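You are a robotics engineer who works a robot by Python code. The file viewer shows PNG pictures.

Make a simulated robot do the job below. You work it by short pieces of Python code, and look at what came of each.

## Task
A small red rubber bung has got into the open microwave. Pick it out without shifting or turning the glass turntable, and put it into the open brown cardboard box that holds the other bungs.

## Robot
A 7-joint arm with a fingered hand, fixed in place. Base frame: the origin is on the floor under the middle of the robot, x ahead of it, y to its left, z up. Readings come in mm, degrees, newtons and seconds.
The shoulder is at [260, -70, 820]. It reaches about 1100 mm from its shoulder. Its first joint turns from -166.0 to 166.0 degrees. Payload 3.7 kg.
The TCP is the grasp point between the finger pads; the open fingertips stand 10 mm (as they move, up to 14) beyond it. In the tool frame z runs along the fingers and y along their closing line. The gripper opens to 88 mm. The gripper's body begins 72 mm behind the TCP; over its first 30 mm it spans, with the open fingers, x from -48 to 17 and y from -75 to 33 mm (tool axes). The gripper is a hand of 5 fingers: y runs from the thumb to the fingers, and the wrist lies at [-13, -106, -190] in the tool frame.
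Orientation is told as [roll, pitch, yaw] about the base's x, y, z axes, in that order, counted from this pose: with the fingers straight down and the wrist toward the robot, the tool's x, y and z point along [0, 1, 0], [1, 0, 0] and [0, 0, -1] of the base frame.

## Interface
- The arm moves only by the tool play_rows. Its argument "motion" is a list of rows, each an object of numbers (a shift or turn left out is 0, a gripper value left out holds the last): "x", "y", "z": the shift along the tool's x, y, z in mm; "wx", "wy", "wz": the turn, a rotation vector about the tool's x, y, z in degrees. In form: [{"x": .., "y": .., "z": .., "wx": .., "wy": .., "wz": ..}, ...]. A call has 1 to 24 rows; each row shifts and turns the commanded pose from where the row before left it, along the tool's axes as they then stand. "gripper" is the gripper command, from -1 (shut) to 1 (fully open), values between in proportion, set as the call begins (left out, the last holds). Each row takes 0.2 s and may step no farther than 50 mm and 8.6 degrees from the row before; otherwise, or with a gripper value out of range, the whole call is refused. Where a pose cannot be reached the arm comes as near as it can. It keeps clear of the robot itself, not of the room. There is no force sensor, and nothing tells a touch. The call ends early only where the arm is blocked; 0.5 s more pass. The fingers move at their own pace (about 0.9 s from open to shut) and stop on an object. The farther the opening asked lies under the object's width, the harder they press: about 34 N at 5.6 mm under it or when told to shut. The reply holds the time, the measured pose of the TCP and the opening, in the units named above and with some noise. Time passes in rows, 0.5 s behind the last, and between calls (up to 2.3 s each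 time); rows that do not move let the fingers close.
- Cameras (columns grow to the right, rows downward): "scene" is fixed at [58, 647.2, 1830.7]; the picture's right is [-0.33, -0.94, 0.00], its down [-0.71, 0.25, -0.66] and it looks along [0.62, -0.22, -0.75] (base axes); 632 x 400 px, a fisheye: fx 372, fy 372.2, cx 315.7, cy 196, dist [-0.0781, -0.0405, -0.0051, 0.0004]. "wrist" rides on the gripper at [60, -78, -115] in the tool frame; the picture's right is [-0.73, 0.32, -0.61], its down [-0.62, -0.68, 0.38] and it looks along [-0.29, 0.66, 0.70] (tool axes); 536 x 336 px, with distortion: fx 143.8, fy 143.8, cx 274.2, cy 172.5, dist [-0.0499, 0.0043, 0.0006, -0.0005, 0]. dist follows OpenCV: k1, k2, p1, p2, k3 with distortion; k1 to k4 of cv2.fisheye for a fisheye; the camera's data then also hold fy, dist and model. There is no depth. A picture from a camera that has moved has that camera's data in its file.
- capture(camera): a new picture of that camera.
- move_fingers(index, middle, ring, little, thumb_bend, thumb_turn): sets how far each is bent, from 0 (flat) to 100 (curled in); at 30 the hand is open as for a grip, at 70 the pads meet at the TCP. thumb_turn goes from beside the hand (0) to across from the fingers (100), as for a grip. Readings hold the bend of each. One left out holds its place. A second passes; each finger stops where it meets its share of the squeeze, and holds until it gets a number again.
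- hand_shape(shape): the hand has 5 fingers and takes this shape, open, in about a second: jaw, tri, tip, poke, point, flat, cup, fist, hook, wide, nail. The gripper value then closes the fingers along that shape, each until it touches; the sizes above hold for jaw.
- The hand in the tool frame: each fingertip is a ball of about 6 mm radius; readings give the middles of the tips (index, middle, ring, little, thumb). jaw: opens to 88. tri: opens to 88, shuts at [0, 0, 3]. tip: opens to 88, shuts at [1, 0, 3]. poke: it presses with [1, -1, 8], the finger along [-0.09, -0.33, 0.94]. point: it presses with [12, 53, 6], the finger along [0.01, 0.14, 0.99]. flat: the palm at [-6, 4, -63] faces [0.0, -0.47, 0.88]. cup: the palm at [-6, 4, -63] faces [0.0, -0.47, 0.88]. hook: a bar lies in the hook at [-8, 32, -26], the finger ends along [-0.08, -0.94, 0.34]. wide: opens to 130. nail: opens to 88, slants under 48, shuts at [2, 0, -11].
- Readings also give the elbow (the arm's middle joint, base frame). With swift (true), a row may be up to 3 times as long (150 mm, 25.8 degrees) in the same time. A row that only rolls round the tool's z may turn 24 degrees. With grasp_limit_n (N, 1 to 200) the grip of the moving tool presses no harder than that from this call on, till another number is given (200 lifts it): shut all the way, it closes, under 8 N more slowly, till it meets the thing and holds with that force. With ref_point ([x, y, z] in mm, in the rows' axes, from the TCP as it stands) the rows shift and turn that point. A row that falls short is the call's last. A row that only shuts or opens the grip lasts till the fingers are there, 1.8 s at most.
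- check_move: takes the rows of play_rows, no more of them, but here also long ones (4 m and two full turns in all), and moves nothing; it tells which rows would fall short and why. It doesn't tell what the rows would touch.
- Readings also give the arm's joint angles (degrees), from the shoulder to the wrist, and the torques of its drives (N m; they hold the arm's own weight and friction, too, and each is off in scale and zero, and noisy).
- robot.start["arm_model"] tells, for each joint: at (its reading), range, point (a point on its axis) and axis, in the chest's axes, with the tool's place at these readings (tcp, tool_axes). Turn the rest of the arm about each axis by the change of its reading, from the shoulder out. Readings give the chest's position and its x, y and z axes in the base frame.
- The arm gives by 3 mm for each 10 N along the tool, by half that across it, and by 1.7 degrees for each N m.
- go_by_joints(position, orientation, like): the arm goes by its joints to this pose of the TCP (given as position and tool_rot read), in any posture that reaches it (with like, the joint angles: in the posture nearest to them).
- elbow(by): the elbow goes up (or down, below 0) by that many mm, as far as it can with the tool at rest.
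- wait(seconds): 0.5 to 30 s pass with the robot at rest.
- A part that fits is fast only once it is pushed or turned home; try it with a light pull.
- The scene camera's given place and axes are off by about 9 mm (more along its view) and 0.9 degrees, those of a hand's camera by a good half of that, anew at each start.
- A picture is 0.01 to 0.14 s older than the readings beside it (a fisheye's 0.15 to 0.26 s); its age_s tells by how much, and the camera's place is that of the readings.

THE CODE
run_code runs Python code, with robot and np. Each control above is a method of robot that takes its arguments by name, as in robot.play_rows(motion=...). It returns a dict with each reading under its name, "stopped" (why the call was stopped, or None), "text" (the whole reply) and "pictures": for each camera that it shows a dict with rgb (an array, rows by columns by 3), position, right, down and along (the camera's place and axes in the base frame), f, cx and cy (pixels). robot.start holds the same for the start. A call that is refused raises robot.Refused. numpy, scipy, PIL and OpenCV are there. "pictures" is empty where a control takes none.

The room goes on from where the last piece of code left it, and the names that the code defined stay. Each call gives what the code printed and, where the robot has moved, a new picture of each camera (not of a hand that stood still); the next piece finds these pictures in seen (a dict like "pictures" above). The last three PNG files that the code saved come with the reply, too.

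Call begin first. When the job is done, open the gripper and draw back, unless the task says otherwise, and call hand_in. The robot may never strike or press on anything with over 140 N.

Request:
begin()

```text
The code runs in /workdir/runs/start0.
time_s: 0.0
position: [557.0, -205.8, 1073.6]
tool_rot: [0.0, 0.0, 0.0]
grip_width: 87.7
shape: jaw
bend: [30.0, 30.0, 30.0, 30.0, 30.0, 97.0]
fingertips: [[5.5, 49.5, 2.2], [-9.4, 50.2, 2.9], [-23.1, 49.6, -0.1], [-36.2, 48.1, -16.6], [0.0, -50.3, 0.8]]
joint angles: [-4.0, -31.3, -22.8, 121.3, -0.1, 52.6, -19.4]
joint torques: [-2.47, 3.17, 3.03, -7.33, 0.17, -0.72, -0.07]
elbow: [50.3, -100.8, 1237.4]
chest position: [260.8, 0.3, 819.3]
chest axes: [[1.0, 0.0, -0.0006], [0.0, 1.0, 0.0005], [0.0006, -0.0005, 1.0]]
at 0 s; pictures: scene, wrist
```

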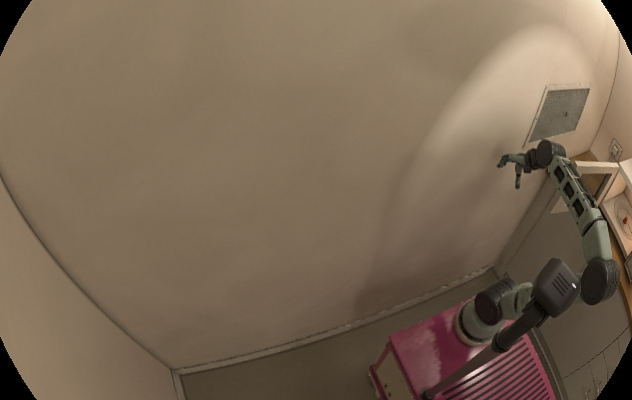

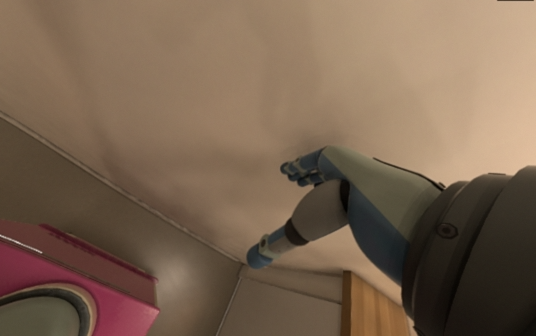

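```python
import cv2
from PIL import Image
s=robot.start
for k,v in s.items():
    if k not in('pictures','text'): print(k,v)
for c,p in s['pictures'].items():
    print(c,{k:v for k,v in p.items() if k!='rgb'})
im=s['pictures']['scene']['rgb']
Image.fromarray(im[100:400,480:632]).resize((152*4,300*4),Image.BICUBIC).save('a.png')
```

```text
stopped None
time_s 0.0
position [557.0, -205.8, 1073.6]
tool_rot [0.0, 0.0, 0.0]
grip_width 87.7
shape jaw
bend [30.0, 30.0, 30.0, 30.0, 30.0, 97.0]
fingertips [[5.5, 49.5, 2.2], [-9.4, 50.2, 2.9], [-23.1, 49.6, -0.1], [-36.2, 48.1, -16.6], [0.0, -50.3, 0.8]]
joint angles [-4.0, -31.3, -22.8, 121.3, -0.1, 52.6, -19.4]
joint torques [-2.47, 3.17, 3.03, -7.33, 0.17, -0.72, -0.07]
elbow [50.3, -100.8, 1237.4]
chest position [260.8, 0.3, 819.3]
chest axes [[1.0, 0.0, -0.0006], [0.0, 1.0, 0.0005], [0.0006, -0.0005, 1.0]]
arm_model {'at': [-4.01, -31.33, -22.75, 121.34, -0.08, 52.57, -19.39], 'range': [[-164.0, 164.0], [-84.0, 118.0], [-147.0, 147.0], [2.0, 147.0], [-164.0, 164.0], [-115.0, 115.0], [-172.0, 172.0]], 'point': [[-0.4, -69.6, -159.5], [-0.5, -69.6, 0.5], [-73.2, -74.6, 120.0], [-208.7, -100.1, 418.9], [-82.0, -143.5, 455.4], [189.2, -217.6, 445.8], [231.3, -217.7, 389.9]], 'axis': [[0.0006, -0.0005, -1.0], [-0.0699, 0.9976, -0.0006], [-0.5192, -0.0359, 0.8539], [0.265, 0.9431, 0.2008], [0.964, -0.2637, -0.0339], [0.265, 0.9434, 0.1994], [0.6023, -0.0004, -0.7983]], 'slides': [False, False, False, False, False, False, False], 'tcp': [295.2, -205.2, 256.1], 'tool_axes': [[0.0001, 1.0, -0.0005], [1.0, -0.0001, 0.0006], [0.0006, -0.0005, -1.0]]}
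scene {'position': array([  58. ,  647.2, 1830.7]), 'right': array([-0.3338, -0.9427,  0.    ]), 'down': array([-0.7084,  0.2508, -0.6597]), 'along': array([ 0.6219, -0.2202, -0.7515]), 'f': 372.0, 'cx': 315.7, 'cy': 196.0, 'fy': 372.2, 'dist': array([-0.0781, -0.0405, -0.0051,  0.0004]), 'model': 'fisheye', 'age_s': 0.167}
wrist {'position': array([ 479.4, -146.2, 1190.8]), 'right': array([ 0.3245, -0.7259,  0.6063]), 'down': array([-0.6812, -0.6242, -0.3828]), 'along': array([ 0.6563, -0.2888, -0.697 ]), 'f': 143.8, 'cx': 274.2, 'cy': 172.5, 'fy': 143.8, 'dist': array([-0.0499,  0.0043,  0.0006, -0.0005,  0.    ]), 'model': 'radial', 'age_s': 0.029}
at 0 s; pictures: a.png
```

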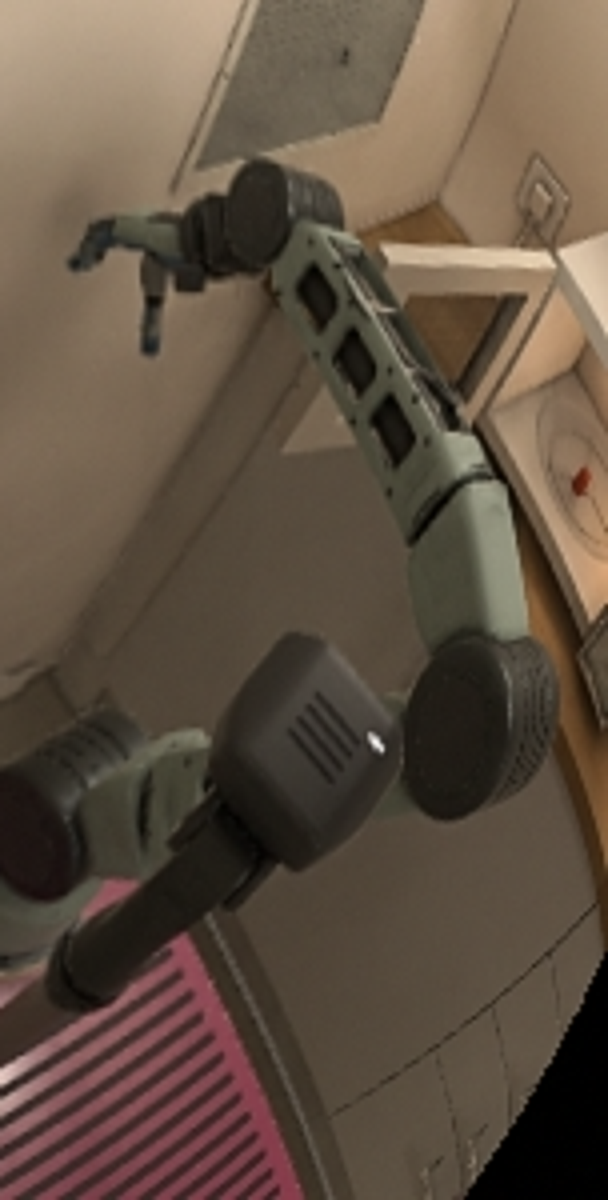

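```python
from scipy.spatial.transform import Rotation as Rot
np.set_printoptions(precision=2,suppress=True,linewidth=160)
def camK(p): return np.array([[p['f'],0,p['cx']],[0,p.get('fy',p['f']),p['cy']],[0,0,1.]])
def camR(p): return np.array([p['right'],p['down'],p['along']],float).T
def ray(p,uv):
    uv=np.array(uv,float).reshape(-1,2)
    x=(uv[:,0]-p['cx'])/p['f']; y=(uv[:,1]-p['cy'])/p.get('fy',p['f'])
    d=p['dist']
    if p['model']=='fisheye':
        rd=np.hypot(x,y); th=rd.copy()
        for i in range(50):
            f=th*(1+d[0]*th**2+d[1]*th**4+d[2]*th**6+d[3]*th**8)-rd
            df=1+3*d[0]*th**2+5*d[1]*th**4+7*d[2]*th**6+9*d[3]*th**8
            th=th-f/df
        v=np.stack([np.sin(th)*x/np.maximum(rd,1e-9),np.sin(th)*y/np.maximum(rd,1e-9),np.cos(th)],1)
    else:
        a,b=x.copy(),y.copy()
        for i in range(200):
            r2=a*a+b*b; k=1+d[0]*r2+d[1]*r2**2+d[4]*r2**3
            dx=2*d[2]*a*b+d[3]*(r2+2*a*a); dy=d[2]*(r2+2*b*b)+2*d[3]*a*b
            a=(x-dx)/k; b=(y-dy)/k
        v=np.stack([a,b,np.ones_like(a)],1); v/=np.linalg.norm(v,axis=1,keepdims=True)
    w=v@camR(p).T
    w/=np.linalg.norm(w,axis=1,keepdims=True)
    return w[0] if len(w)==1 else w
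def proj(p,P):
    P=np.array(P,float).reshape(-1,3); c=(P-p['position'])@camR(p); d=p['dist']
    if p['model']=='fisheye':
        r=np.hypot(c[:,0],c[:,1]); th=np.arctan2(r,c[:,2]); rd=th*(1+d[0]*th**2+d[1]*th**4+d[2]*th**6+d[3]*th**8)
        x=rd*c[:,0]/np.maximum(r,1e-9); y=rd*c[:,1]/np.maximum(r,1e-9)
    else:
        z=np.where(c[:,2]>1e-6,c[:,2],np.nan)
        a=c[:,0]/z;b=c[:,1]/z;r2=a*a+b*b;k=1+d[0]*r2+d[1]*r2**2+d[4]*r2**3
        x=a*k+2*d[2]*a*b+d[3]*(r2+2*a*a); y=b*k+d[2]*(r2+2*b*b)+2*d[3]*a*b
    o=np.stack([x*p['f']+p['cx'],y*p.get('fy',p['f'])+p['cy']],1)
    return o[0] if len(o)==1 else o
def hit(p,uv,ax,val):
    r=ray(p,uv); t=(val-p['position'][ax])/r[...,ax]; return p['position']+r*np.array(t)[...,None]
def tri(obs):
    A=np.zeros((3,3));b=np.zeros(3)
    for p,uv in obs:
        r=ray(p,uv);M=np.eye(3)-np.outer(r,r);A+=M;b+=M@p['position']
    X=np.linalg.solve(A,b)
    return X,[proj(p,X)-np.array(uv) for p,uv in obs]
S0=s['pictures']['scene'];W0=s['pictures']['wrist']
for nm,uv in dict(bung=(625.5,220),doortop_free=(576,163),doortop_hinge=(618,165),doorbot_free=(551,212),doorbot_hinge=(599,205),counter_corner=(589,151),front_l=(547,171)).items():
    print(nm,ray(S0,uv),[hit(S0,uv,2,z) for z in (800,900,950,1000,1100,1200)])
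print(proj(S0,[557,-205,1073]))
for uv in [(242,263),(343,271),(157,307),(157,280)]:
    print(uv,ray(W0,uv),[hit(W0,uv,2,z) for z in (0,400,800,900)])
print([hit(S0,uv,2,0) for uv in [(494,266),(174,371),(540,340)]])
```

```text
bung [ 0.06 -0.87 -0.49] [array([  188.54, -1177.54,   800.  ]), array([  175.88, -1000.5 ,   900.  ]), array([ 169.54, -911.98,  950.  ]), array([ 163.21, -823.46, 1000.  ]), array([ 150.55, -646.42, 1100.  ]), array([ 137.88, -469.38, 1200.  ])]
doortop_free [ 0.29 -0.82 -0.49] [array([  664.91, -1060.4 ,   800.  ]), array([ 606.03, -894.72,  900.  ]), array([ 576.58, -811.89,  950.  ]), array([ 547.14, -729.05, 1000.  ]), array([ 488.26, -563.38, 1100.  ]), array([ 429.38, -397.7 , 1200.  ])]
doortop_hinge [ 0.18 -0.89 -0.41] [array([  513.18, -1570.05,   800.  ]), array([  469.02, -1354.93,   900.  ]), array([  446.93, -1247.37,   950.  ]), array([  424.85, -1139.81,  1000.  ]), array([ 380.69, -924.69, 1100.  ]), array([ 336.53, -709.57, 1200.  ])]
doorbot_free [ 0.26 -0.74 -0.62] [array([ 483.83, -584.92,  800.  ]), array([ 442.51, -465.37,  900.  ]), array([ 421.86, -405.6 ,  950.  ]), array([ 401.2 , -345.83, 1000.  ]), array([ 359.88, -226.29, 1100.  ]), array([ 318.57, -106.75, 1200.  ])]
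doorbot_hinge [ 0.16 -0.83 -0.53] [array([ 376.23, -983.77,  800.  ]), array([ 345.36, -825.53,  900.  ]), array([ 329.92, -746.41,  950.  ]), array([ 314.48, -667.29, 1000.  ]), array([ 283.61, -509.06, 1100.  ]), array([ 252.73, -350.82, 1200.  ])]
counter_corner [ 0.28 -0.85 -0.45] [array([  703.67, -1307.75,   800.  ]), array([  641.03, -1118.07,   900.  ]), array([  609.71, -1023.24,   950.  ]), array([ 578.38, -928.4 , 1000.  ]), array([ 515.74, -738.73, 1100.  ]), array([ 453.1 , -549.06, 1200.  ])]
front_l [ 0.34 -0.76 -0.55] [array([ 688.5 , -766.16,  800.  ]), array([ 627.33, -629.03,  900.  ]), array([ 596.74, -560.47,  950.  ]), array([ 566.15, -491.91, 1000.  ]), array([ 504.98, -354.78, 1100.  ]), array([ 443.81, -217.65, 1200.  ])]
[510.33 175.4 ]
(242, 263) [ 0.12 -0.43 -0.89] [array([ 638.26, -723.2 ,    0.  ]), array([ 584.9 , -529.38,  400.  ]), array([ 531.53, -335.56,  800.  ]), array([ 518.19, -287.11,  900.  ])]
(343, 271) [ 0.25 -0.83 -0.5 ] [array([ 1075.46, -2092.63,     0.  ]), array([  875.24, -1438.81,   400.  ]), array([ 675.02, -784.99,  800.  ]), array([ 624.96, -621.53,  900.  ])]
(157, 307) [-0.19 -0.17 -0.97] [array([ 246.76, -352.84,    0.  ]), array([ 324.91, -283.43,  400.  ]), array([ 403.05, -214.02,  800.  ]), array([ 422.59, -196.66,  900.  ])]
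(157, 280) [-0.11 -0.1  -0.99] [array([ 350.66, -267.98,    0.  ]), array([ 393.91, -227.07,  400.  ]), array([ 437.15, -186.17,  800.  ]), array([ 447.96, -175.94,  900.  ])]
[array([ 652.46, -745.62,    0.  ]), array([ 667.78, 1222.  ,    0.  ]), array([  38.86, -775.41,    0.  ])]
at 0 s; pictures: none, as the robot has not moved
```

```python
AM=s['arm_model'];CH=np.array(s['chest position']);CA=np.array(s['chest axes']).T
R0=np.array([[0,1,0],[1,0,0],[0,0,-1.]]).T
def rpy2R(rpy): return Rot.from_euler('xyz',rpy,degrees=True).as_matrix()@R0
def R2rpy(R): return Rot.from_matrix(R@R0.T).as_euler('xyz',degrees=True)
def fk(q):
    T=np.eye(4);pts=[];Ts=[]
    for i in range(7):
        a=np.array(AM['axis'][i]);a=a/np.linalg.norm(a);p=np.array(AM['point'][i])
        R=Rot.from_rotvec(a*np.radians(q[i]-AM['at'][i])).as_matrix()
        M=np.eye(4);M[:3,:3]=R;M[:3,3]=p-R@p
        T=T@M;pts.append(CH+CA@(T[:3,:3]@p+T[:3,3]));Ts.append(T)
    P=CH+CA@(T[:3,:3]@np.array(AM['tcp'])+T[:3,3]);R=CA@T[:3,:3]@np.array(AM['tool_axes']).T
    return P,R,np.array(pts)
print(fk(AM['at']))
last=s
def pose(r=None):
    r=r or last
    return np.array(r['position'],float),rpy2R(r['tool_rot'])
def rows_between(P0,Ra,P1,Rb,step=30,ang=6,n=None):
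    rv=Rot.from_matrix(Ra.T@Rb).as_rotvec()
    if n is None: n=int(max(1,np.ceil(np.linalg.norm(P1-P0)/step),np.ceil(np.degrees(np.linalg.norm(rv))/ang)))
    rows=[];R=Ra.copy();dR=Rot.from_rotvec(rv/n).as_matrix();w=np.degrees(rv/n)
    for i in range(n):
        d=R.T@(np.array(P1)-P0)/n
        rows.append(dict(x=float(d[0]),y=float(d[1]),z=float(d[2]),wx=float(w[0]),wy=float(w[1]),wz=float(w[2])));R=R@dR
    return rows
P,R=pose()
rows=rows_between(P,R,np.array([480,-250,1230.]),rpy2R([0,0,-20]))
print(robot.check_move(motion=rows)['text'])
rows+=rows_between(np.array([480,-250,1230.]),rpy2R([0,0,-20]),np.array([220,-430,1260.]),rpy2R([0,0,-90]))
print(len(rows));print(robot.check_move(motion=rows)['text'])
```

```text
(array([ 556.15, -205.03, 1075.12]), array([[ 0.,  1.,  0.],
       [ 1., -0.,  0.],
       [-0., -0., -1.]]), array([[ 260.3 ,  -69.22,  659.77],
       [ 260.3 ,  -69.3 ,  819.77],
       [ 187.67,  -74.36,  939.31],
       [  52.35, -100.01, 1238.28],
       [ 179.07, -143.43, 1274.68],
       [ 450.27, -217.52, 1264.88],
       [ 492.33, -217.59, 1208.95]]))
every row is in reach
fingertips at the last pose, as now bent (base frame): [[527.0, -262.0, 1230.0], [523.0, -275.0, 1229.0], [518.0, -289.0, 1232.0], [512.0, -300.0, 1248.0], [432.0, -233.0, 1231.0]]
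18
every row is in reach
fingertips at the last pose, as now bent (base frame): [[224.0, -479.0, 1260.0], [210.0, -480.0, 1259.0], [196.0, -480.0, 1262.0], [183.0, -478.0, 1278.0], [219.0, -380.0, 1261.0]]
at 0 s; pictures: scene, wrist
```

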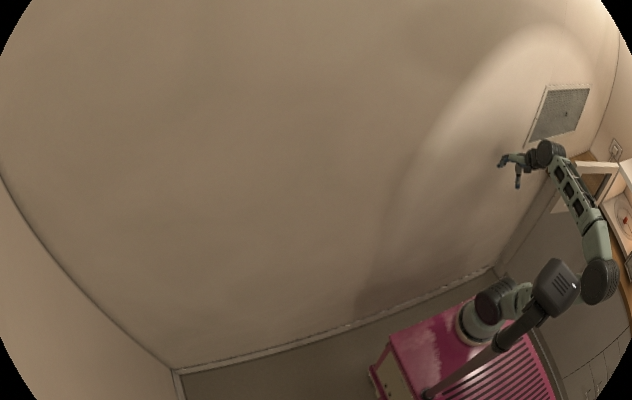

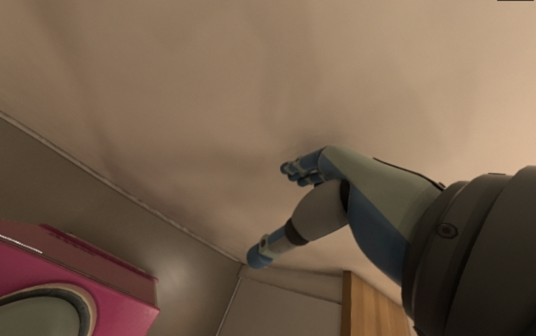

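```python
LOG=[];PICS=[]
def rep(r):
    global last
    last=r
    print('t',r['time_s'],'pos',r['position'],'rot',r['tool_rot'],'w',r['grip_width'],'stopped',r['stopped'])
    print('  q',r['joint angles'],'elbow',r['elbow'],'tau',r['joint torques'])
    LOG.append(r)
def goto(P1,R1=None,step=30,ang=6,grip=None,start=None,quiet=False,**kw):
    P0,Ra=start or pose()
    if R1 is None:R1=Ra
    if np.shape(R1)==(3,):R1=rpy2R(R1)
    rows=rows_between(P0,Ra,np.array(P1,float),R1,step,ang)
    for i in range(0,len(rows),24):
        a=dict(motion=rows[i:i+24],**kw)
        if grip is not None:a['gripper']=grip
        r=robot.play_rows(**a)
        if r['stopped']: rep(r);print(r['text']);return r
    rep(r);return r
def snap(cam='wrist'):
    r=robot.capture(camera=cam);p=r['pictures'][cam];p=dict(p);p['tcp']=last['position'];p['rot']=last['tool_rot'];PICS.append(p);print('pic',len(PICS)-1,cam,p['position'],p['along']);return p
r=goto([480,-250,1230],[0,0,-20])
print(r['text'])
r=goto([380,-330,1270],[0,0,-50])
p=snap()
```

```text
t 1.7 pos [480.5, -251.1, 1231.8] rot [0.2, 0.0, -19.8] w 87.7 stopped None
  q [8.2, -32.0, -17.7, 99.7, -5.5, 74.1, -6.7] elbow [47.1, -51.6, 1237.5] tau [-2.07, 4.63, 3.01, -6.25, -0.04, -0.74, -0.05]
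time_s: 1.7
position: [480.5, -251.1, 1231.8]
tool_rot: [0.2, 0.0, -19.8]
grip_width: 87.7
shape: jaw
bend: [30.0, 30.0, 30.0, 30.0, 30.0, 97.0]
fingertips: [[5.5, 49.5, 2.2], [-9.4, 50.2, 2.9], [-23.1, 49.6, -0.1], [-36.2, 48.1, -16.6], [0.0, -50.3, 0.8]]
joint angles: [8.2, -32.0, -17.7, 99.7, -5.5, 74.1, -6.7]
joint torques: [-2.07, 4.63, 3.01, -6.25, -0.04, -0.74, -0.05]
elbow: [47.1, -51.6, 1237.5]
joints allow a turn about the tool's z of: [130.0, -110.0]
chest position: [260.8, 0.3, 819.3]
chest axes: [[1.0, 0.0, -0.0006], [0.0, 1.0, 0.0005], [0.0006, -0.0005, 1.0]]
t 3.3 pos [377.5, -328.6, 1270.1] rot [0.0, -0.1, -49.9] w 87.7 stopped None
  q [22.6, -31.8, -20.1, 93.0, -14.6, 79.7, 4.4] elbow [59.2, -2.0, 1236.3] tau [-1.75, 5.65, 4.0, -5.92, -0.27, -0.81, 0.02]
pic 0 wrist [ 375.1 -231.8 1384.6] [ 0.2  -0.69 -0.69]
at 3 s; pictures: scene, wrist
```

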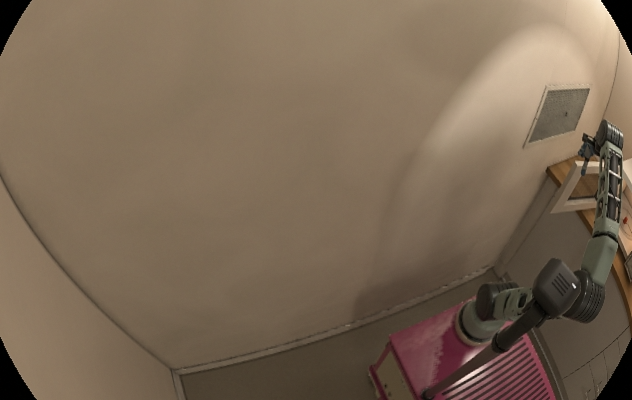

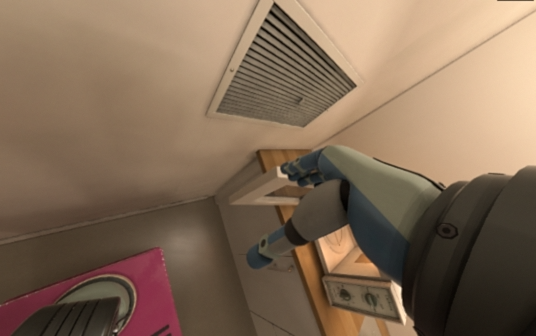

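```python
def virt(p,look,fov=70,size=(900,700),up=(0,0,1),name=None):
    a=np.array(look,float)-p['position'];a/=np.linalg.norm(a)
    rr=np.cross(a,up);rr/=np.linalg.norm(rr);dd=np.cross(a,rr)
    W,H=size;f=W/2/np.tan(np.radians(fov/2))
    u,v=np.meshgrid(np.arange(W),np.arange(H))
    D=a+((u-W/2)/f)[...,None]*rr+((v-H/2)/f)[...,None]*dd
    m=proj(p,p['position']+D.reshape(-1,3)*100).reshape(H,W,2)
    c=(D@np.array(p['along']))/np.linalg.norm(D,axis=2)
    m[c<0.25]=-10
    m=np.nan_to_num(m,nan=-10).astype(np.float32)
    im=cv2.remap(p['rgb'],m[...,0],m[...,1],cv2.INTER_CUBIC)
    V=dict(position=p['position'],right=rr,down=dd,along=a,f=f,fy=f,cx=W/2,cy=H/2,dist=np.zeros(5),model='radial',rgb=im)
    if name:Image.fromarray(im).save(name)
    return V
r=goto([200,-400,1270],[0,0,-110])
p=snap()
V1=virt(p,[150,-800,1000],100,name='a.png')
```

```text
t 6.6 pos [203.0, -398.6, 1271.6] rot [-0.1, -0.3, -109.9] w 87.7 stopped None
  q [50.0, -26.9, -21.9, 90.6, -31.7, 83.0, 32.5] elbow [136.2, 59.1, 1254.8] tau [-2.33, 2.92, 2.5, -6.48, -0.66, -0.59, -0.04]
pic 1 wrist [ 285.7 -344.8 1385.5] [-0.5  -0.52 -0.69]
at 7 s; pictures: scene, wrist, a.png
```

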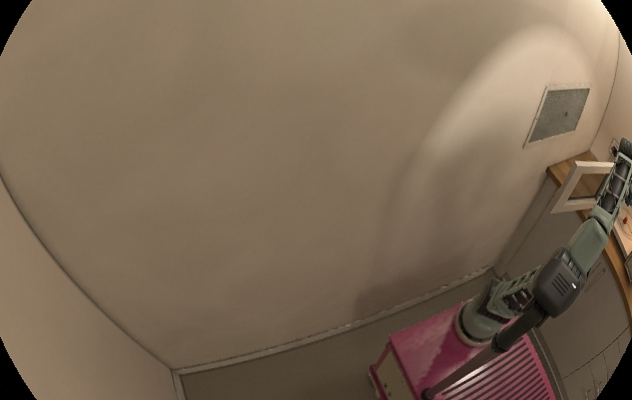

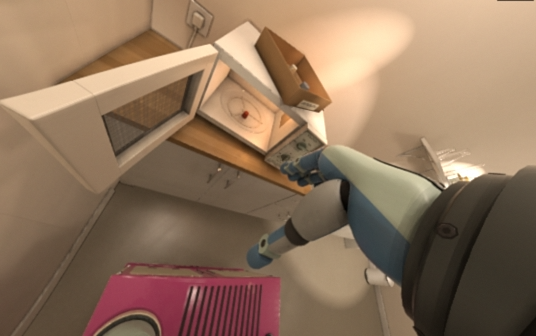

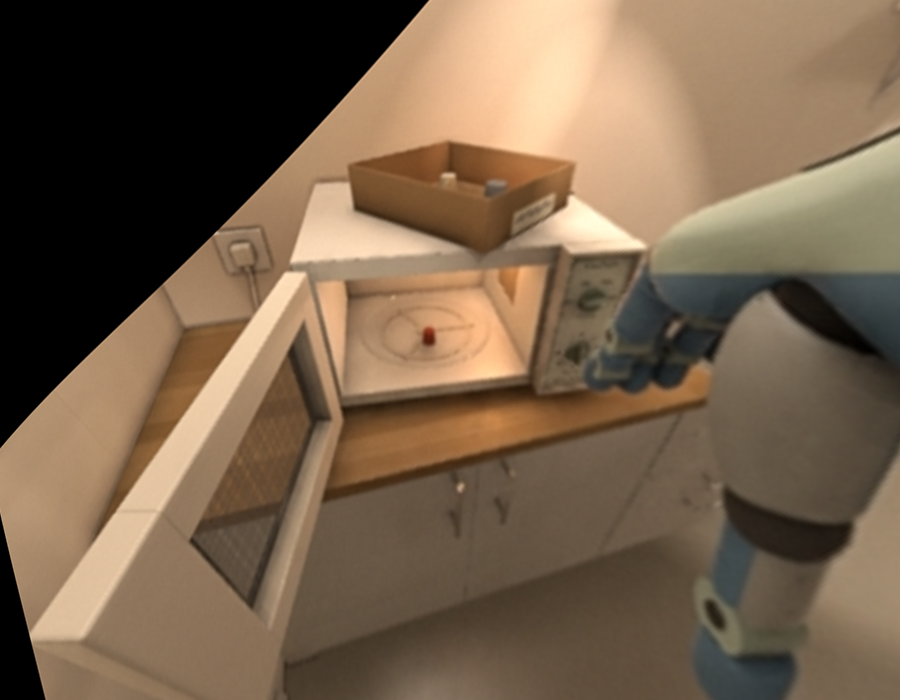

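```python
print(tri([(V1,(429,336)),(S0,(625.5,220))]))
print('door top free',tri([(V1,(35,638)),(S0,(576,163))]))
print('door top hinge',tri([(V1,(306,272)),(S0,(618,165))]))
r=goto([50,-430,1270],[0,0,-110])
p=snap()
V2=virt(p,[150,-800,1050],80,name='a.png')
```

```text
(array([ 166.12, -883.49,  968.65]), [array([-0.5 ,  1.32]), array([ 0.35, -0.13])])
door top free (array([ 449.49, -447.04, 1172.93]), [array([10.28,  0.69]), array([-0.12, -1.05])])
door top hinge (array([ 316.44, -617.79, 1248.49]), [array([0.46, 7.28]), array([ 0.7 , -0.86])])
t 8.2 pos [47.1, -429.6, 1271.2] rot [-0.1, 0.1, -110.3] w 87.7 stopped None
  q [43.6, -26.1, -44.7, 83.0, -29.8, 79.2, 15.1] elbow [109.0, 29.5, 1253.2] tau [-1.95, 6.12, 6.19, -5.3, -0.43, -0.85, -0.06]
pic 2 wrist [ 132.  -375.6 1386.1] [-0.5  -0.52 -0.7 ]
at 8 s; pictures: scene, wrist, a.png
```

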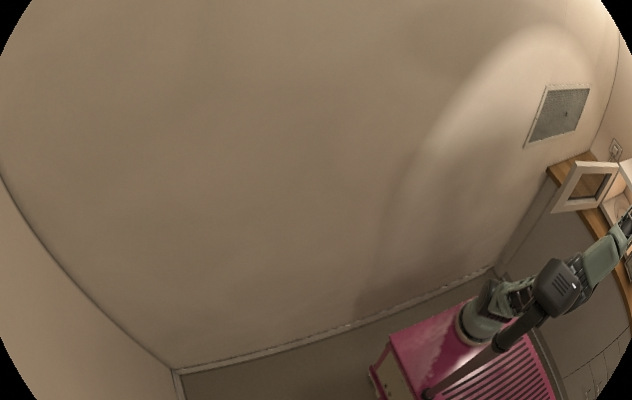

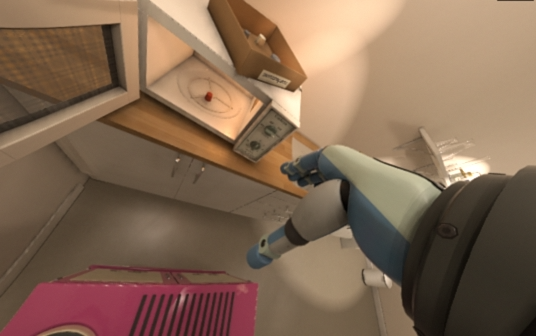

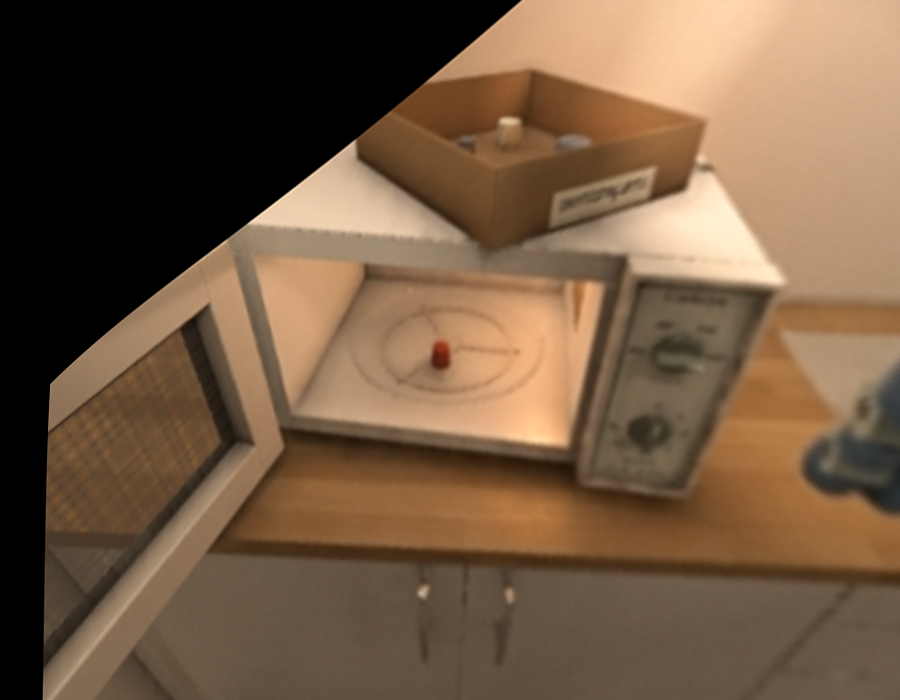

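```python
F=dict(bung=((429,336),(441,354)),cavTL=((314,281),(251,255)),cavTR=((553,264),(605,282)),cavBL=((344,397),(293,415)),cavBR=((529,374),(568,448)),
 backBL=((349,297),(366,277)),backBR=((484,286),(563,279)),topFL=((291,263),(246,225)),boxFb=((483,252),(492,250)),boxFt=((488,199),(495,168)),boxRt=((577,163),(707,120)),boxBt=((449,141),(531,69)),boxLb=((354,208),(358,159)),panelTR=((645,252),(785,286)))
for k,(a,b) in F.items():
    X,e=tri([(V1,a),(V2,b)]);print(k,X,e)
```

```text
bung [ 164.65 -887.76  970.98] [array([-0.34, -1.19]), array([0.13, 1.83])]
cavTL [ 328.47 -797.57 1154.56] [array([0.  , 0.01]), array([-0.  , -0.01])]
cavTR [  24.13 -747.52 1161.39] [array([-0.36, -2.  ]), array([0.07, 3.35])]
cavBL [ 327.84 -797.24  949.53] [array([-0.4 , -1.29]), array([0.1 , 1.91])]
cavBR [  23.39 -758.95  952.47] [array([-0.4 , -1.02]), array([0.25, 1.77])]
backBL [  293.47 -1094.86   955.36] [array([-0.18, -0.65]), array([0.08, 0.94])]
backBR [   -1.51 -1045.3    975.26] [array([-0.37, -5.93]), array([-1.08,  9.1 ])]
topFL [ 358.96 -869.1  1149.48] [array([0.05, 0.17]), array([-0.04, -0.24])]
boxFb [ 114.35 -771.23 1177.49] [array([-0.09, -0.48]), array([0.04, 0.76])]
boxFt [ 115.76 -762.05 1247.45] [array([-0.12, -1.18]), array([0.02, 1.86])]
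boxRt [ -75.38 -885.57 1247.94] [array([ 0.07, -1.92]), array([-0.51,  3.17])]
boxBt [   65.23 -1091.27  1249.21] [array([-0.08, -1.43]), array([-0.13,  2.16])]
boxLb [ 258.44 -964.73 1184.58] [array([0.01, 0.06]), array([-0.01, -0.08])]
panelTR [-110.32 -737.75 1166.04] [array([-0.38, -2.63]), array([-0.07,  4.72])]
at 8 s; pictures: none, as the robot has not moved
```

```python
def RA(azy,phi):
    y=np.array([np.cos(np.radians(azy)),np.sin(np.radians(azy)),0]);u=np.array([0,0,1.]);h=np.cross(y,u)
    z=np.cos(np.radians(phi))*h-np.sin(np.radians(phi))*u
    return np.array([np.cross(y,z),y,z]).T
RG=RA(-52,45);print(RG,R2rpy(RG))
for nm,v in dict(wrist=[-13,-106,-190],cam=[60,-78,-115]).items(): print(nm,RG@v)
P,R=pose()
P1=np.array([190,-520,1150.]);P2=np.array([190,-650,1060.]);P3=np.array([165,-887,975.])
rows=rows_between(P,R,P1,RG)
print(len(rows),robot.check_move(motion=rows)['text'])
rows+=rows_between(P1,RG,P2,RG,50)+rows_between(P2,RG,P3,RG,50)
print(len(rows),robot.check_move(motion=rows)['text'])
```

```text
[[ 0.56  0.62 -0.56]
 [ 0.44 -0.79 -0.44]
 [-0.71  0.   -0.71]] [-45.   0. -52.]
wrist [ 33.37 160.58 143.54]
cam [ 49.49 137.65  38.89]
13 every row is in reach
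fingertips at the last pose, as now bent (base frame): [[222.0, -557.0, 1143.0], [214.0, -565.0, 1152.0], [208.0, -569.0, 1164.0], [209.0, -567.0, 1185.0], [159.0, -481.0, 1147.0]]
23 every row is in reach
fingertips at the last pose, as now bent (base frame): [[198.0, -924.0, 968.0], [190.0, -932.0, 977.0], [184.0, -936.0, 989.0], [184.0, -934.0, 1009.0], [135.0, -848.0, 972.0]]
at 8 s; pictures: scene, wrist
```

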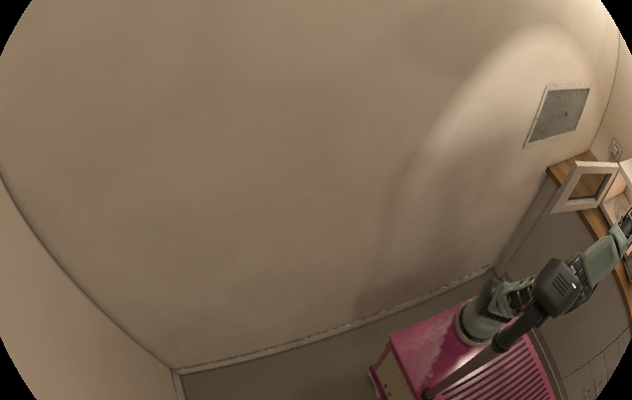

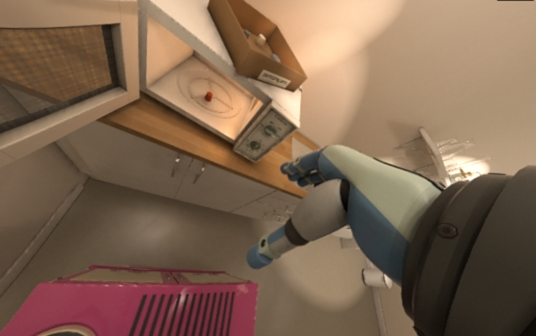

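```python
r=robot.hand_shape(shape='tip');rep(r);print(r['fingertips'],r['bend'])
P,R=pose()
Rv=RA(-80,70)
rows=rows_between(P,R,np.array([60,-600,1370.]),Rv)
t=robot.check_move(motion=rows)['text'];print(t)
if 'every row' in t:
    r=goto([60,-600,1370.],Rv)
    p=snap()
    V3=virt(p,[100,-900,1180],70,name='a.png')
```

```text
t 9.1 pos [47.6, -429.5, 1271.1] rot [-0.2, 0.1, -110.3] w 85.9 stopped None
  q [43.7, -26.1, -44.5, 83.2, -30.0, 79.1, 15.2] elbow [114.2, 31.6, 1253.2] tau [-2.2, 5.56, 5.6, -5.47, -0.22, -0.69, -0.05]
[[-0.1, 48.5, 2.8], [-8.3, -3.3, -35.2], [-20.8, -5.7, -42.1], [-29.7, -6.3, -47.4], [0.0, -50.3, 0.8]] [31.0, 90.0, 92.0, 93.0, 33.0, 97.0]
every row is in reach
fingertips at the last pose, as now bent (base frame): [[67.0, -647.0, 1366.0], [63.0, -596.0, 1403.0], [52.0, -595.0, 1414.0], [46.0, -595.0, 1423.0], [50.0, -551.0, 1367.0]]
t 11.6 pos [60.8, -599.7, 1365.7] rot [-19.5, -0.2, -80.1] w 85.9 stopped None
  q [-30.0, -24.0, -95.0, 40.2, -42.9, 91.9, -19.7] elbow [113.1, -200.8, 1246.2] tau [-1.61, 15.18, 5.34, -2.97, -0.17, -0.91, -0.01]
pic 3 wrist [ 141.6 -505.7 1454. ] [-0.39 -0.73 -0.56]
at 12 s; pictures: scene, wrist, a.png
```

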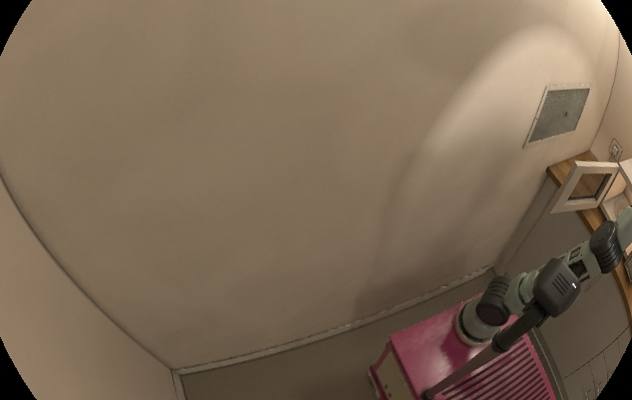

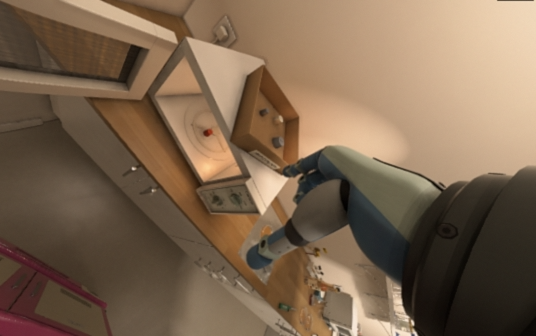

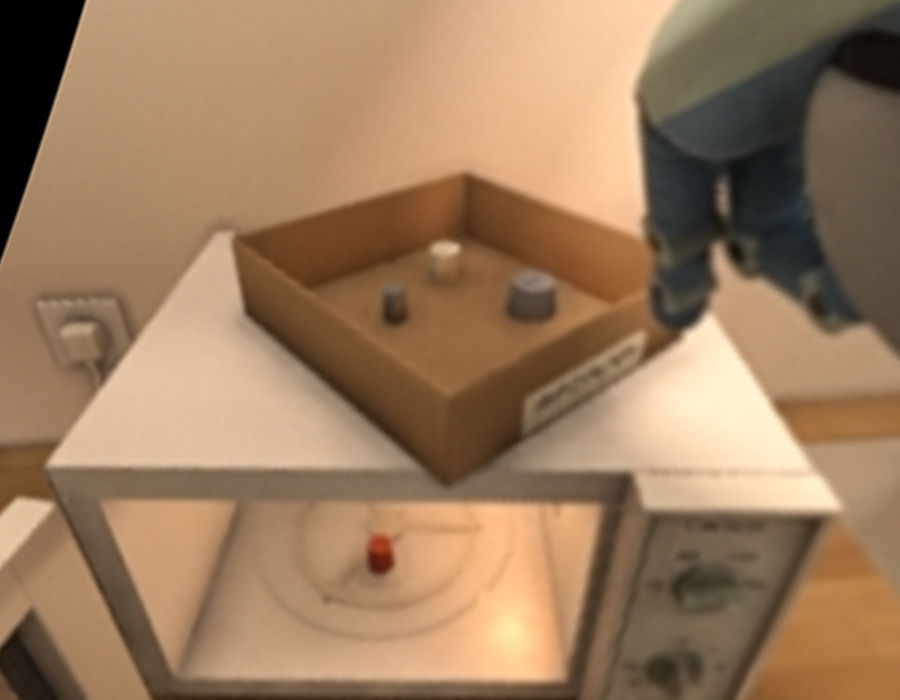

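```python
F3=dict(bung=(380,554),cavTL=(104,501),cavTR=(604,502),cavBL=(182,680),cavBR=(562,681),boxFb=(450,486),boxFt=(451,395),boxBt=(467,174),boxLb=(246,311))
for k,c in F3.items():
    a,b=F[k];X,e=tri([(V1,a),(V2,b),(V3,c)]);print(k,X,e)
print('boxLt',tri([(V1,(349,164)),(V3,(233,238))]))
print('white',tri([(V1,(448,176)),(V2,(509,121)),(V3,(445,247))]))
print('grey',tri([(V1,(496,184)),(V2,(573,143)),(V3,(533,280))]))
print('small',tri([(V2,(467,140)),(V3,(394,290))]))
Image.fromarray(p['rgb'][190:336,220:420]).resize((1000,730),Image.BICUBIC).save('a.png')
```

```text
bung [ 165.15 -881.82  975.2 ] [array([ 0.11, -1.12]), array([-0.59,  2.19]), array([ 0.07, -0.88])]
cavTL [ 328.05 -800.46 1152.43] [array([0.7, 0.4]), array([2.08, 0.57]), array([-4.65, -0.97])]
cavTR [  19.03 -761.06 1154.76] [array([-2.68, -2.27]), array([1.83, 1.76]), array([2.87, 3.86])]
cavBL [ 327.19 -798.31  947.93] [array([ 0.15, -1.14]), array([1.19, 2.25]), array([-2.68, -0.59])]
cavBR [  23.   -762.95  949.05] [array([-1.49, -1.11]), array([-0.31,  1.05]), array([3.12, 1.73])]
boxFb [ 115.15 -765.19 1179.92] [array([ 1.08, -0.25]), array([-0.66,  1.59]), array([-1.59, -2.07])]
boxFt [ 114.94 -763.32 1246.96] [array([ 0.12, -1.14]), array([1.08, 1.93]), array([-2.01, -0.15])]
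boxBt [   65.54 -1086.57  1249.59] [array([ 0.49, -1.16]), array([-0.06,  2.64]), array([-1.21, -1.09])]
boxLb [ 258.62 -965.59 1184.43] [array([-0.14, -0.02]), array([-0.01, -0.21]), array([0.31, 0.31])]
boxLt (array([ 256.14, -963.33, 1249.04]), [array([-0.35, -0.41]), array([0.66, 0.72])])
white (array([   92.45, -1008.1 ,  1212.1 ]), [array([-0.51, -1.86]), array([0.06, 2.26]), array([0.55, 0.72])])
grey (array([  28.44, -947.67, 1208.81]), [array([-0.52, -1.19]), array([0.45, 1.21]), array([0.26, 0.89])])
small (array([ 138.74, -929.9 , 1217.02]), [array([-0.34,  0.02]), array([ 0.46, -0.06])])
at 12 s; pictures: a.png
```

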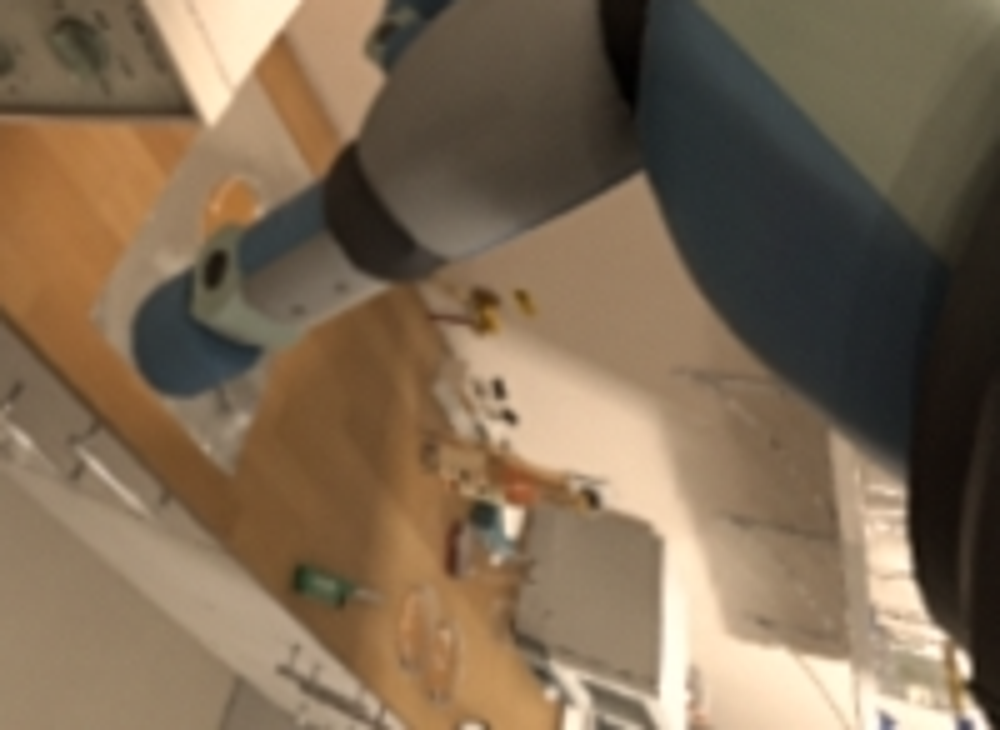

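```python
r=goto([170,-540,1170],RG)
p=snap()
V4=virt(p,[165,-885,1040],80,name='a.png')
```

```text
t 14.4 pos [166.3, -537.3, 1169.8] rot [-45.0, 0.2, -52.2] w 85.9 stopped None
  q [24.3, -32.9, -42.9, 108.4, -55.0, 50.0, -17.9] elbow [42.6, -2.2, 1228.2] tau [-1.97, 6.94, 6.8, -6.67, -0.51, -0.65, -0.11]
pic 4 wrist [ 216.4 -400.2 1207.9] [-0.15 -0.95 -0.29]
at 14 s; pictures: scene, wrist, a.png
```

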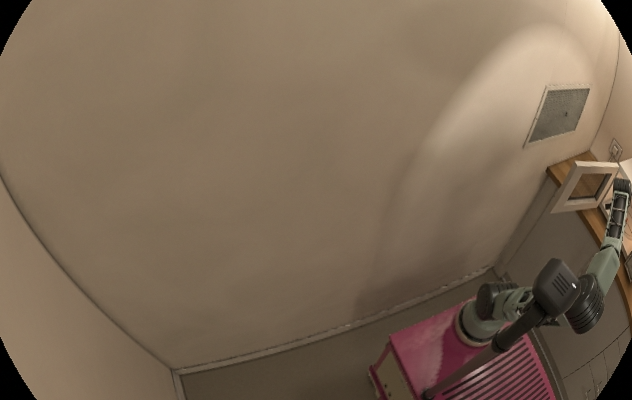

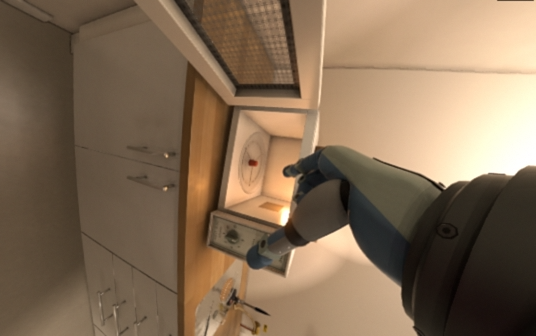

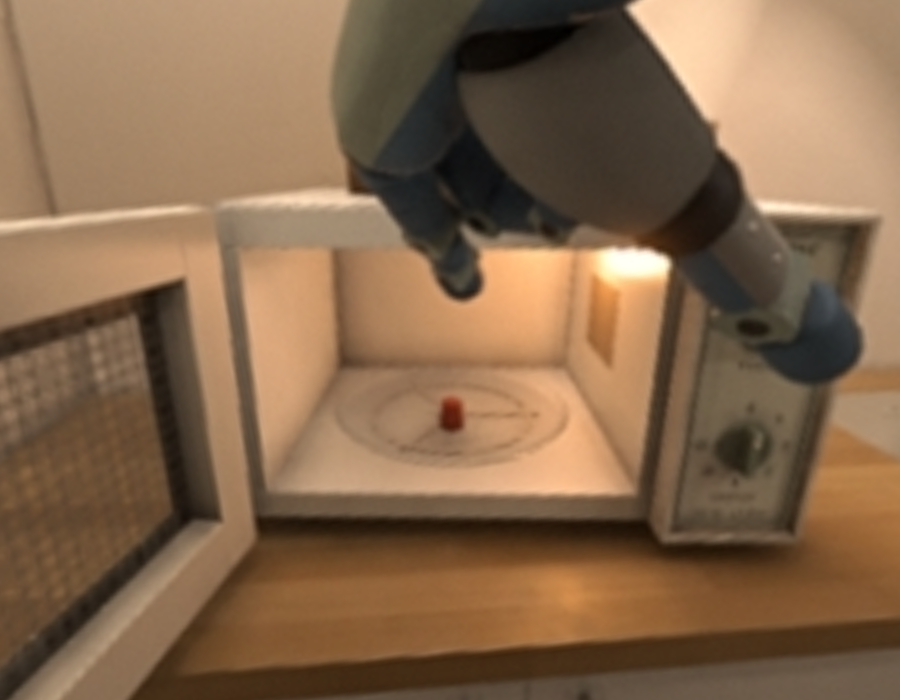

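```python
def redblob(p,guess=None):
    im=p['rgb'].astype(float);R_,G,B=im[...,0],im[...,1],im[...,2]
    sc=(R_-G)/(R_+G+1e-3)
    g=proj(p,guess if guess is not None else [165,-885,973])
    m=(sc>0.33)&(R_>50)
    n,lab,st,cen=cv2.connectedComponentsWithStats(m.astype(np.uint8))
    if n<2:return None
    i=1+np.argmin(np.linalg.norm(cen[1:]-g,axis=1))
    return cen[i],st[i],g
VS={}
for k,Pt in enumerate([[110,-660,1060],[230,-680,1060],[185,-730,1010]]):
    r=goto(Pt,RG);robot.wait(seconds=0.5);p=snap();print(redblob(p))
    VS[len(PICS)-1]=virt(p,[165,-885,1000],80,name='abc'[k]+'.png')
```

```text
t 16.2 pos [110.2, -664.6, 1060.8] rot [-45.5, 0.0, -51.7] w 85.9 stopped None
  q [4.3, -25.5, -78.4, 107.3, -58.5, 28.9, -18.9] elbow [63.8, -95.1, 1247.2] tau [-1.7, 9.14, 8.21, -6.9, -0.47, -0.84, 0.02]
pic 5 wrist [ 161.  -527.2 1099.1] [-0.14 -0.95 -0.28]
(array([270.39, 150.53]), array([265, 146,  12,   9,  85], dtype=int32), array([270.33, 149.91]))
t 18.2 pos [231.1, -678.0, 1060.6] rot [-44.8, 0.1, -52.2] w 85.9 stopped None
  q [-5.1, -14.1, -82.4, 107.4, -56.0, 27.8, -7.8] elbow [158.2, -119.8, 1273.6] tau [-1.75, 4.57, 4.78, -7.4, -0.63, -0.65, 0.02]
pic 6 wrist [ 282.4 -540.5 1100. ] [-0.15 -0.95 -0.29]
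(array([263.78, 195.38]), array([259, 191,  11,   9,  76], dtype=int32), array([263.48, 194.95]))
t 20.3 pos [183.3, -728.5, 1011.4] rot [-44.7, -0.1, -52.0] w 85.9 stopped None
  q [-23.7, -19.7, -104.5, 105.4, -66.2, 23.7, -3.3] elbow [122.9, -175.3, 1255.2] tau [-2.02, 11.34, 6.09, -6.54, -0.36, -0.63, -0.06]
pic 7 wrist [ 233.4 -590.4 1050.7] [-0.15 -0.95 -0.29]
(array([278.79, 185.23]), array([273, 180,  13,  11, 116], dtype=int32), array([278.3 , 183.97]))
at 21 s; pictures: scene, wrist, a.png, b.png, c.png
```

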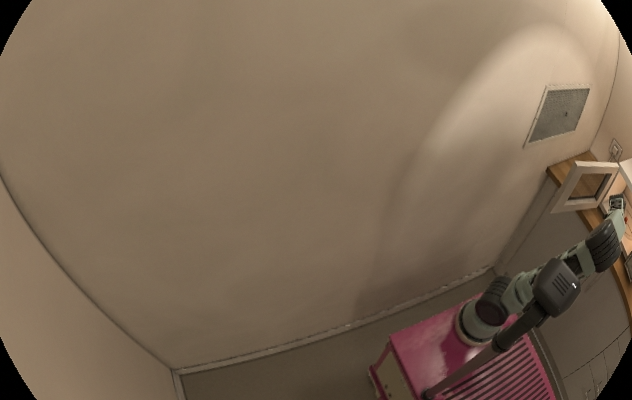

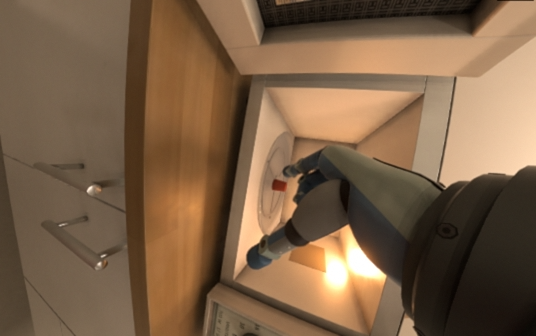

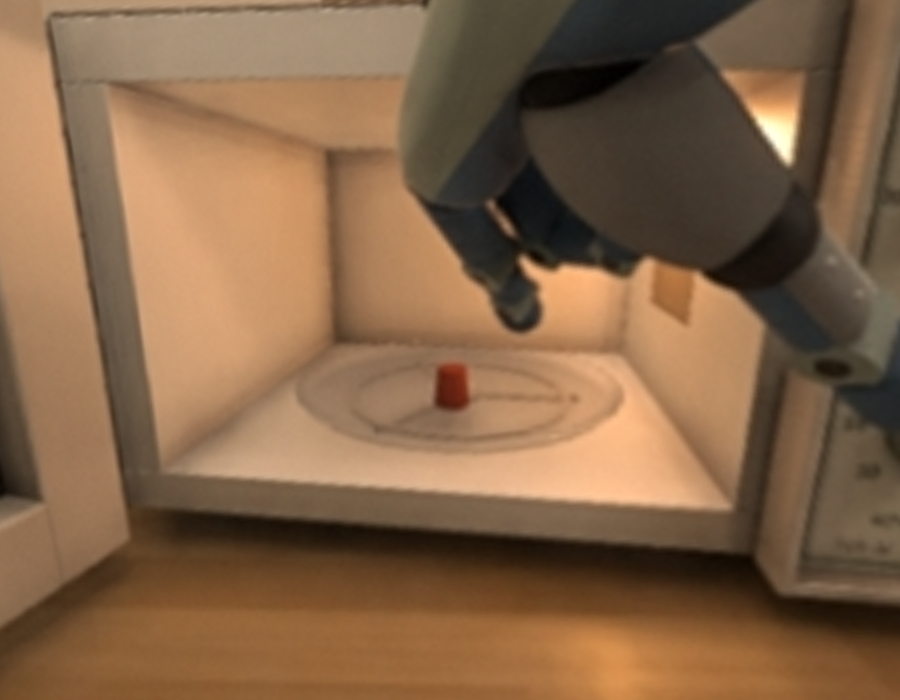

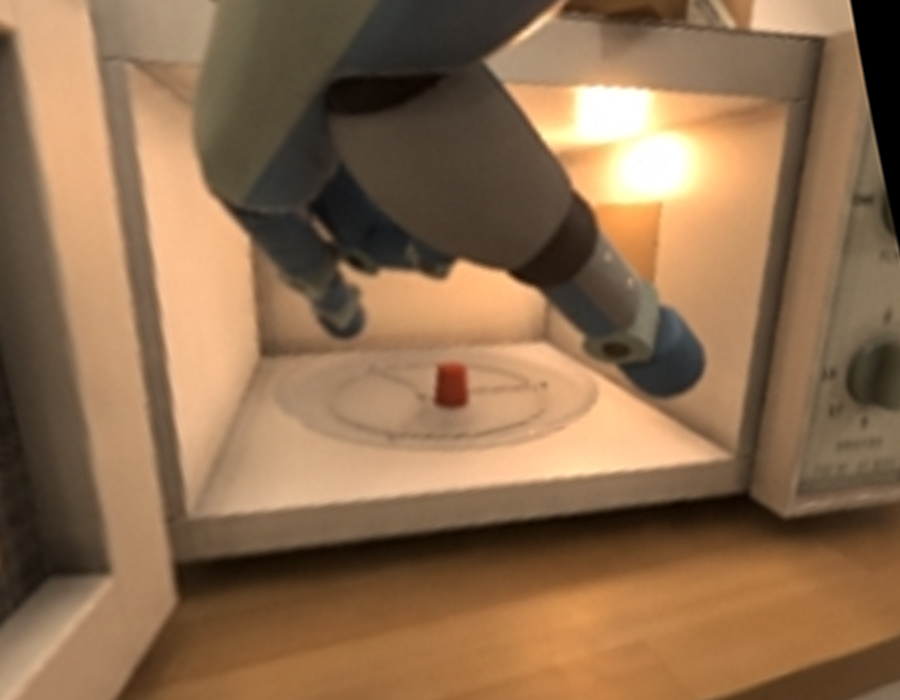

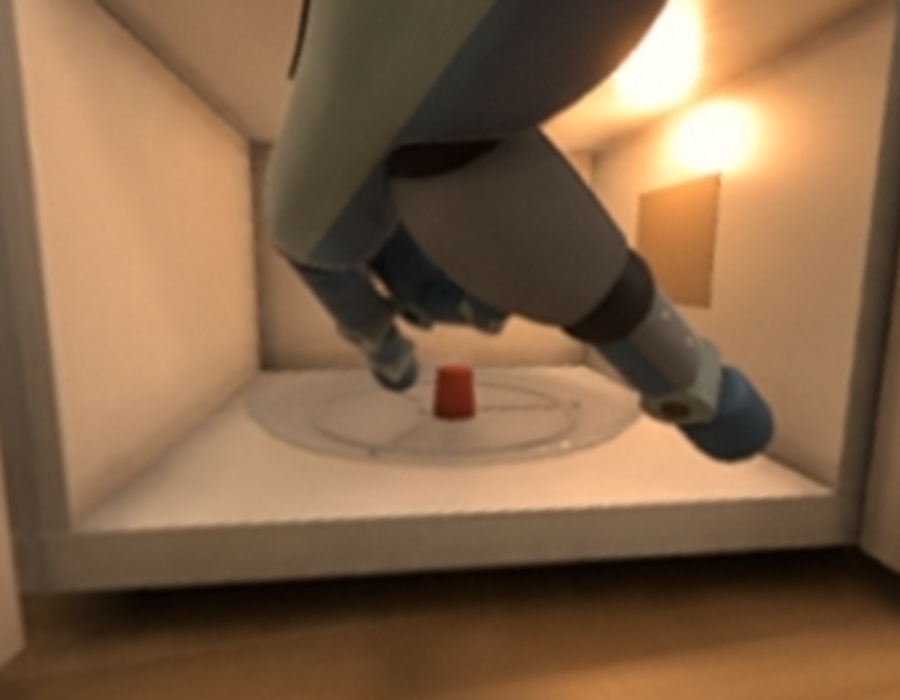

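```python
from scipy.optimize import least_squares
def toraw(V,p,uv): return proj(p,V['position']+ray(V,uv)*100)
Vs={1:V1,2:V2,3:V3,4:V4,**VS}
OBS=[]
for k in ['cavTL','cavTR','cavBL','cavBR','boxFb','boxFt','boxBt','boxLb']:
    OBS+= [(k,1,toraw(V1,PICS[1],F[k][0])),(k,2,toraw(V2,PICS[2],F[k][1])),(k,3,toraw(V3,PICS[3],F3[k]))]
more={4:dict(cavTL=(241,248),cavBL=(271,492),cavBR=(638,495),backBL=(342,365),backBR=(566,367)),
5:dict(cavTL=(106,85),cavTR=(806,72),cavBL=(162,474),cavBR=(733,512),backBL=(335,343),backBR=(621,354),backTL=(328,150)),
6:dict(cavTL=(127,61),cavTR=(788,100),cavBL=(188,517),cavBR=(736,458),backBL=(261,356),backBR=(546,341)),
7:dict(cavBL=(72,531),cavBR=(836,495),backBL=(261,371),backTL=(251,142))}
for i,d in more.items():
    for k,uv in d.items():OBS.append((k,i,toraw(Vs[i],PICS[i],uv)))
for i in range(1,8):OBS.append(('bung',i,redblob(PICS[i])[0]))
p=PICS[7];P,R=pose()
for t in np.array(last['fingertips'])[[0,4]]: print('tip proj virt',proj(VS[7],P+R@t),'raw',proj(p,P+R@t))
def corr(p,x):
    q=dict(p);Rc=camR(p);q['position']=p['position']+Rc@x[:3];Rn=Rc@Rot.from_rotvec(np.radians(x[3:6])).as_matrix()
    q['right'],q['down'],q['along']=Rn.T;return q
def bundle(OBS,extra=[]):
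    names=sorted(set(o[0] for o in OBS))
    X0=[tri([(PICS[i],uv) for k,i,uv in OBS if k==n])[0] for n in names]
    ids=sorted(set(o[1] for o in OBS))
    def cam(v,i):
        j=6+3*len(names)+6*ids.index(i);return corr(corr(PICS[i],v[:6]),v[j:j+6])
    def res(v):
        o=[v[:3]/4,v[3:6]/0.5]
        C={i:cam(v,i) for i in ids}
        for k,i,uv in OBS:
            j=names.index(k);o.append((proj(C[i],v[6+3*j:9+3*j])-uv)/(0.3 if k=='bung' else 0.6))
        w=v[6+3*len(names):].reshape(-1,6);o+= [w[:,:3].ravel()/0.7,w[:,3:].ravel()/0.12]
        for pp,Pw,uv,sg in extra:o.append((proj(corr(pp,v[:6]),Pw)-uv)/sg)
        return np.concatenate(o)
    so=least_squares(res,np.concatenate([np.zeros(6),np.ravel(X0),np.zeros(6*len(ids))]),loss='soft_l1')
    cov=np.linalg.inv(so.jac.T@so.jac);sd=np.sqrt(np.diag(cov))
    print('mount',so.x[:6],sd[:6],'cost',so.cost,len(so.fun))
    out={}
    for j,n in enumerate(names):out[n]=so.x[6+3*j:9+3*j];print(n,out[n],sd[6+3*j:9+3*j])
    return so.x[:6],out
MX,PT=bundle(OBS)
Image.fromarray(p['rgb'][140:290,220:370]).resize((900,900),Image.BICUBIC).save('a.png')
```

```text
tip proj virt [394.45 382.82] raw [284.59 170.07]
tip proj virt [705.58 441.59] raw [252.67 249.43]
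mount [-0.49 -1.18 -1.17 -0.06  0.2   0.05] [2.7  2.34 3.48 0.26 0.22 0.29] cost 18.03874334511504 154
backBL [  294.82 -1100.22   950.95] [ 3.32 14.75  5.12]
backBR [   -9.41 -1060.25   950.59] [ 6.52 14.65  5.7 ]
backTL [  292.02 -1102.76  1152.37] [ 4.77 20.48  4.83]
boxBt [   65.08 -1086.93  1251.48] [ 4.01 13.97  5.15]
boxFb [ 115.28 -764.79 1181.52] [2.13 5.03 4.2 ]
boxFt [ 115.42 -762.99 1248.63] [2.19 4.75 3.71]
boxLb [ 258.49 -967.88 1184.74] [3.08 8.5  5.07]
bung [ 164.63 -882.89  975.18] [1.86 3.63 3.29]
cavBL [ 326.92 -796.8   953.4 ] [2.33 4.08 3.8 ]
cavBR [  23.15 -764.02  950.72] [2.16 3.56 3.48]
cavTL [ 327.8  -801.67 1153.75] [2.28 3.18 3.35]
cavTR [  18.26 -769.3  1151.49] [2.19 3.46 3.35]
at 21 s; pictures: a.png
```

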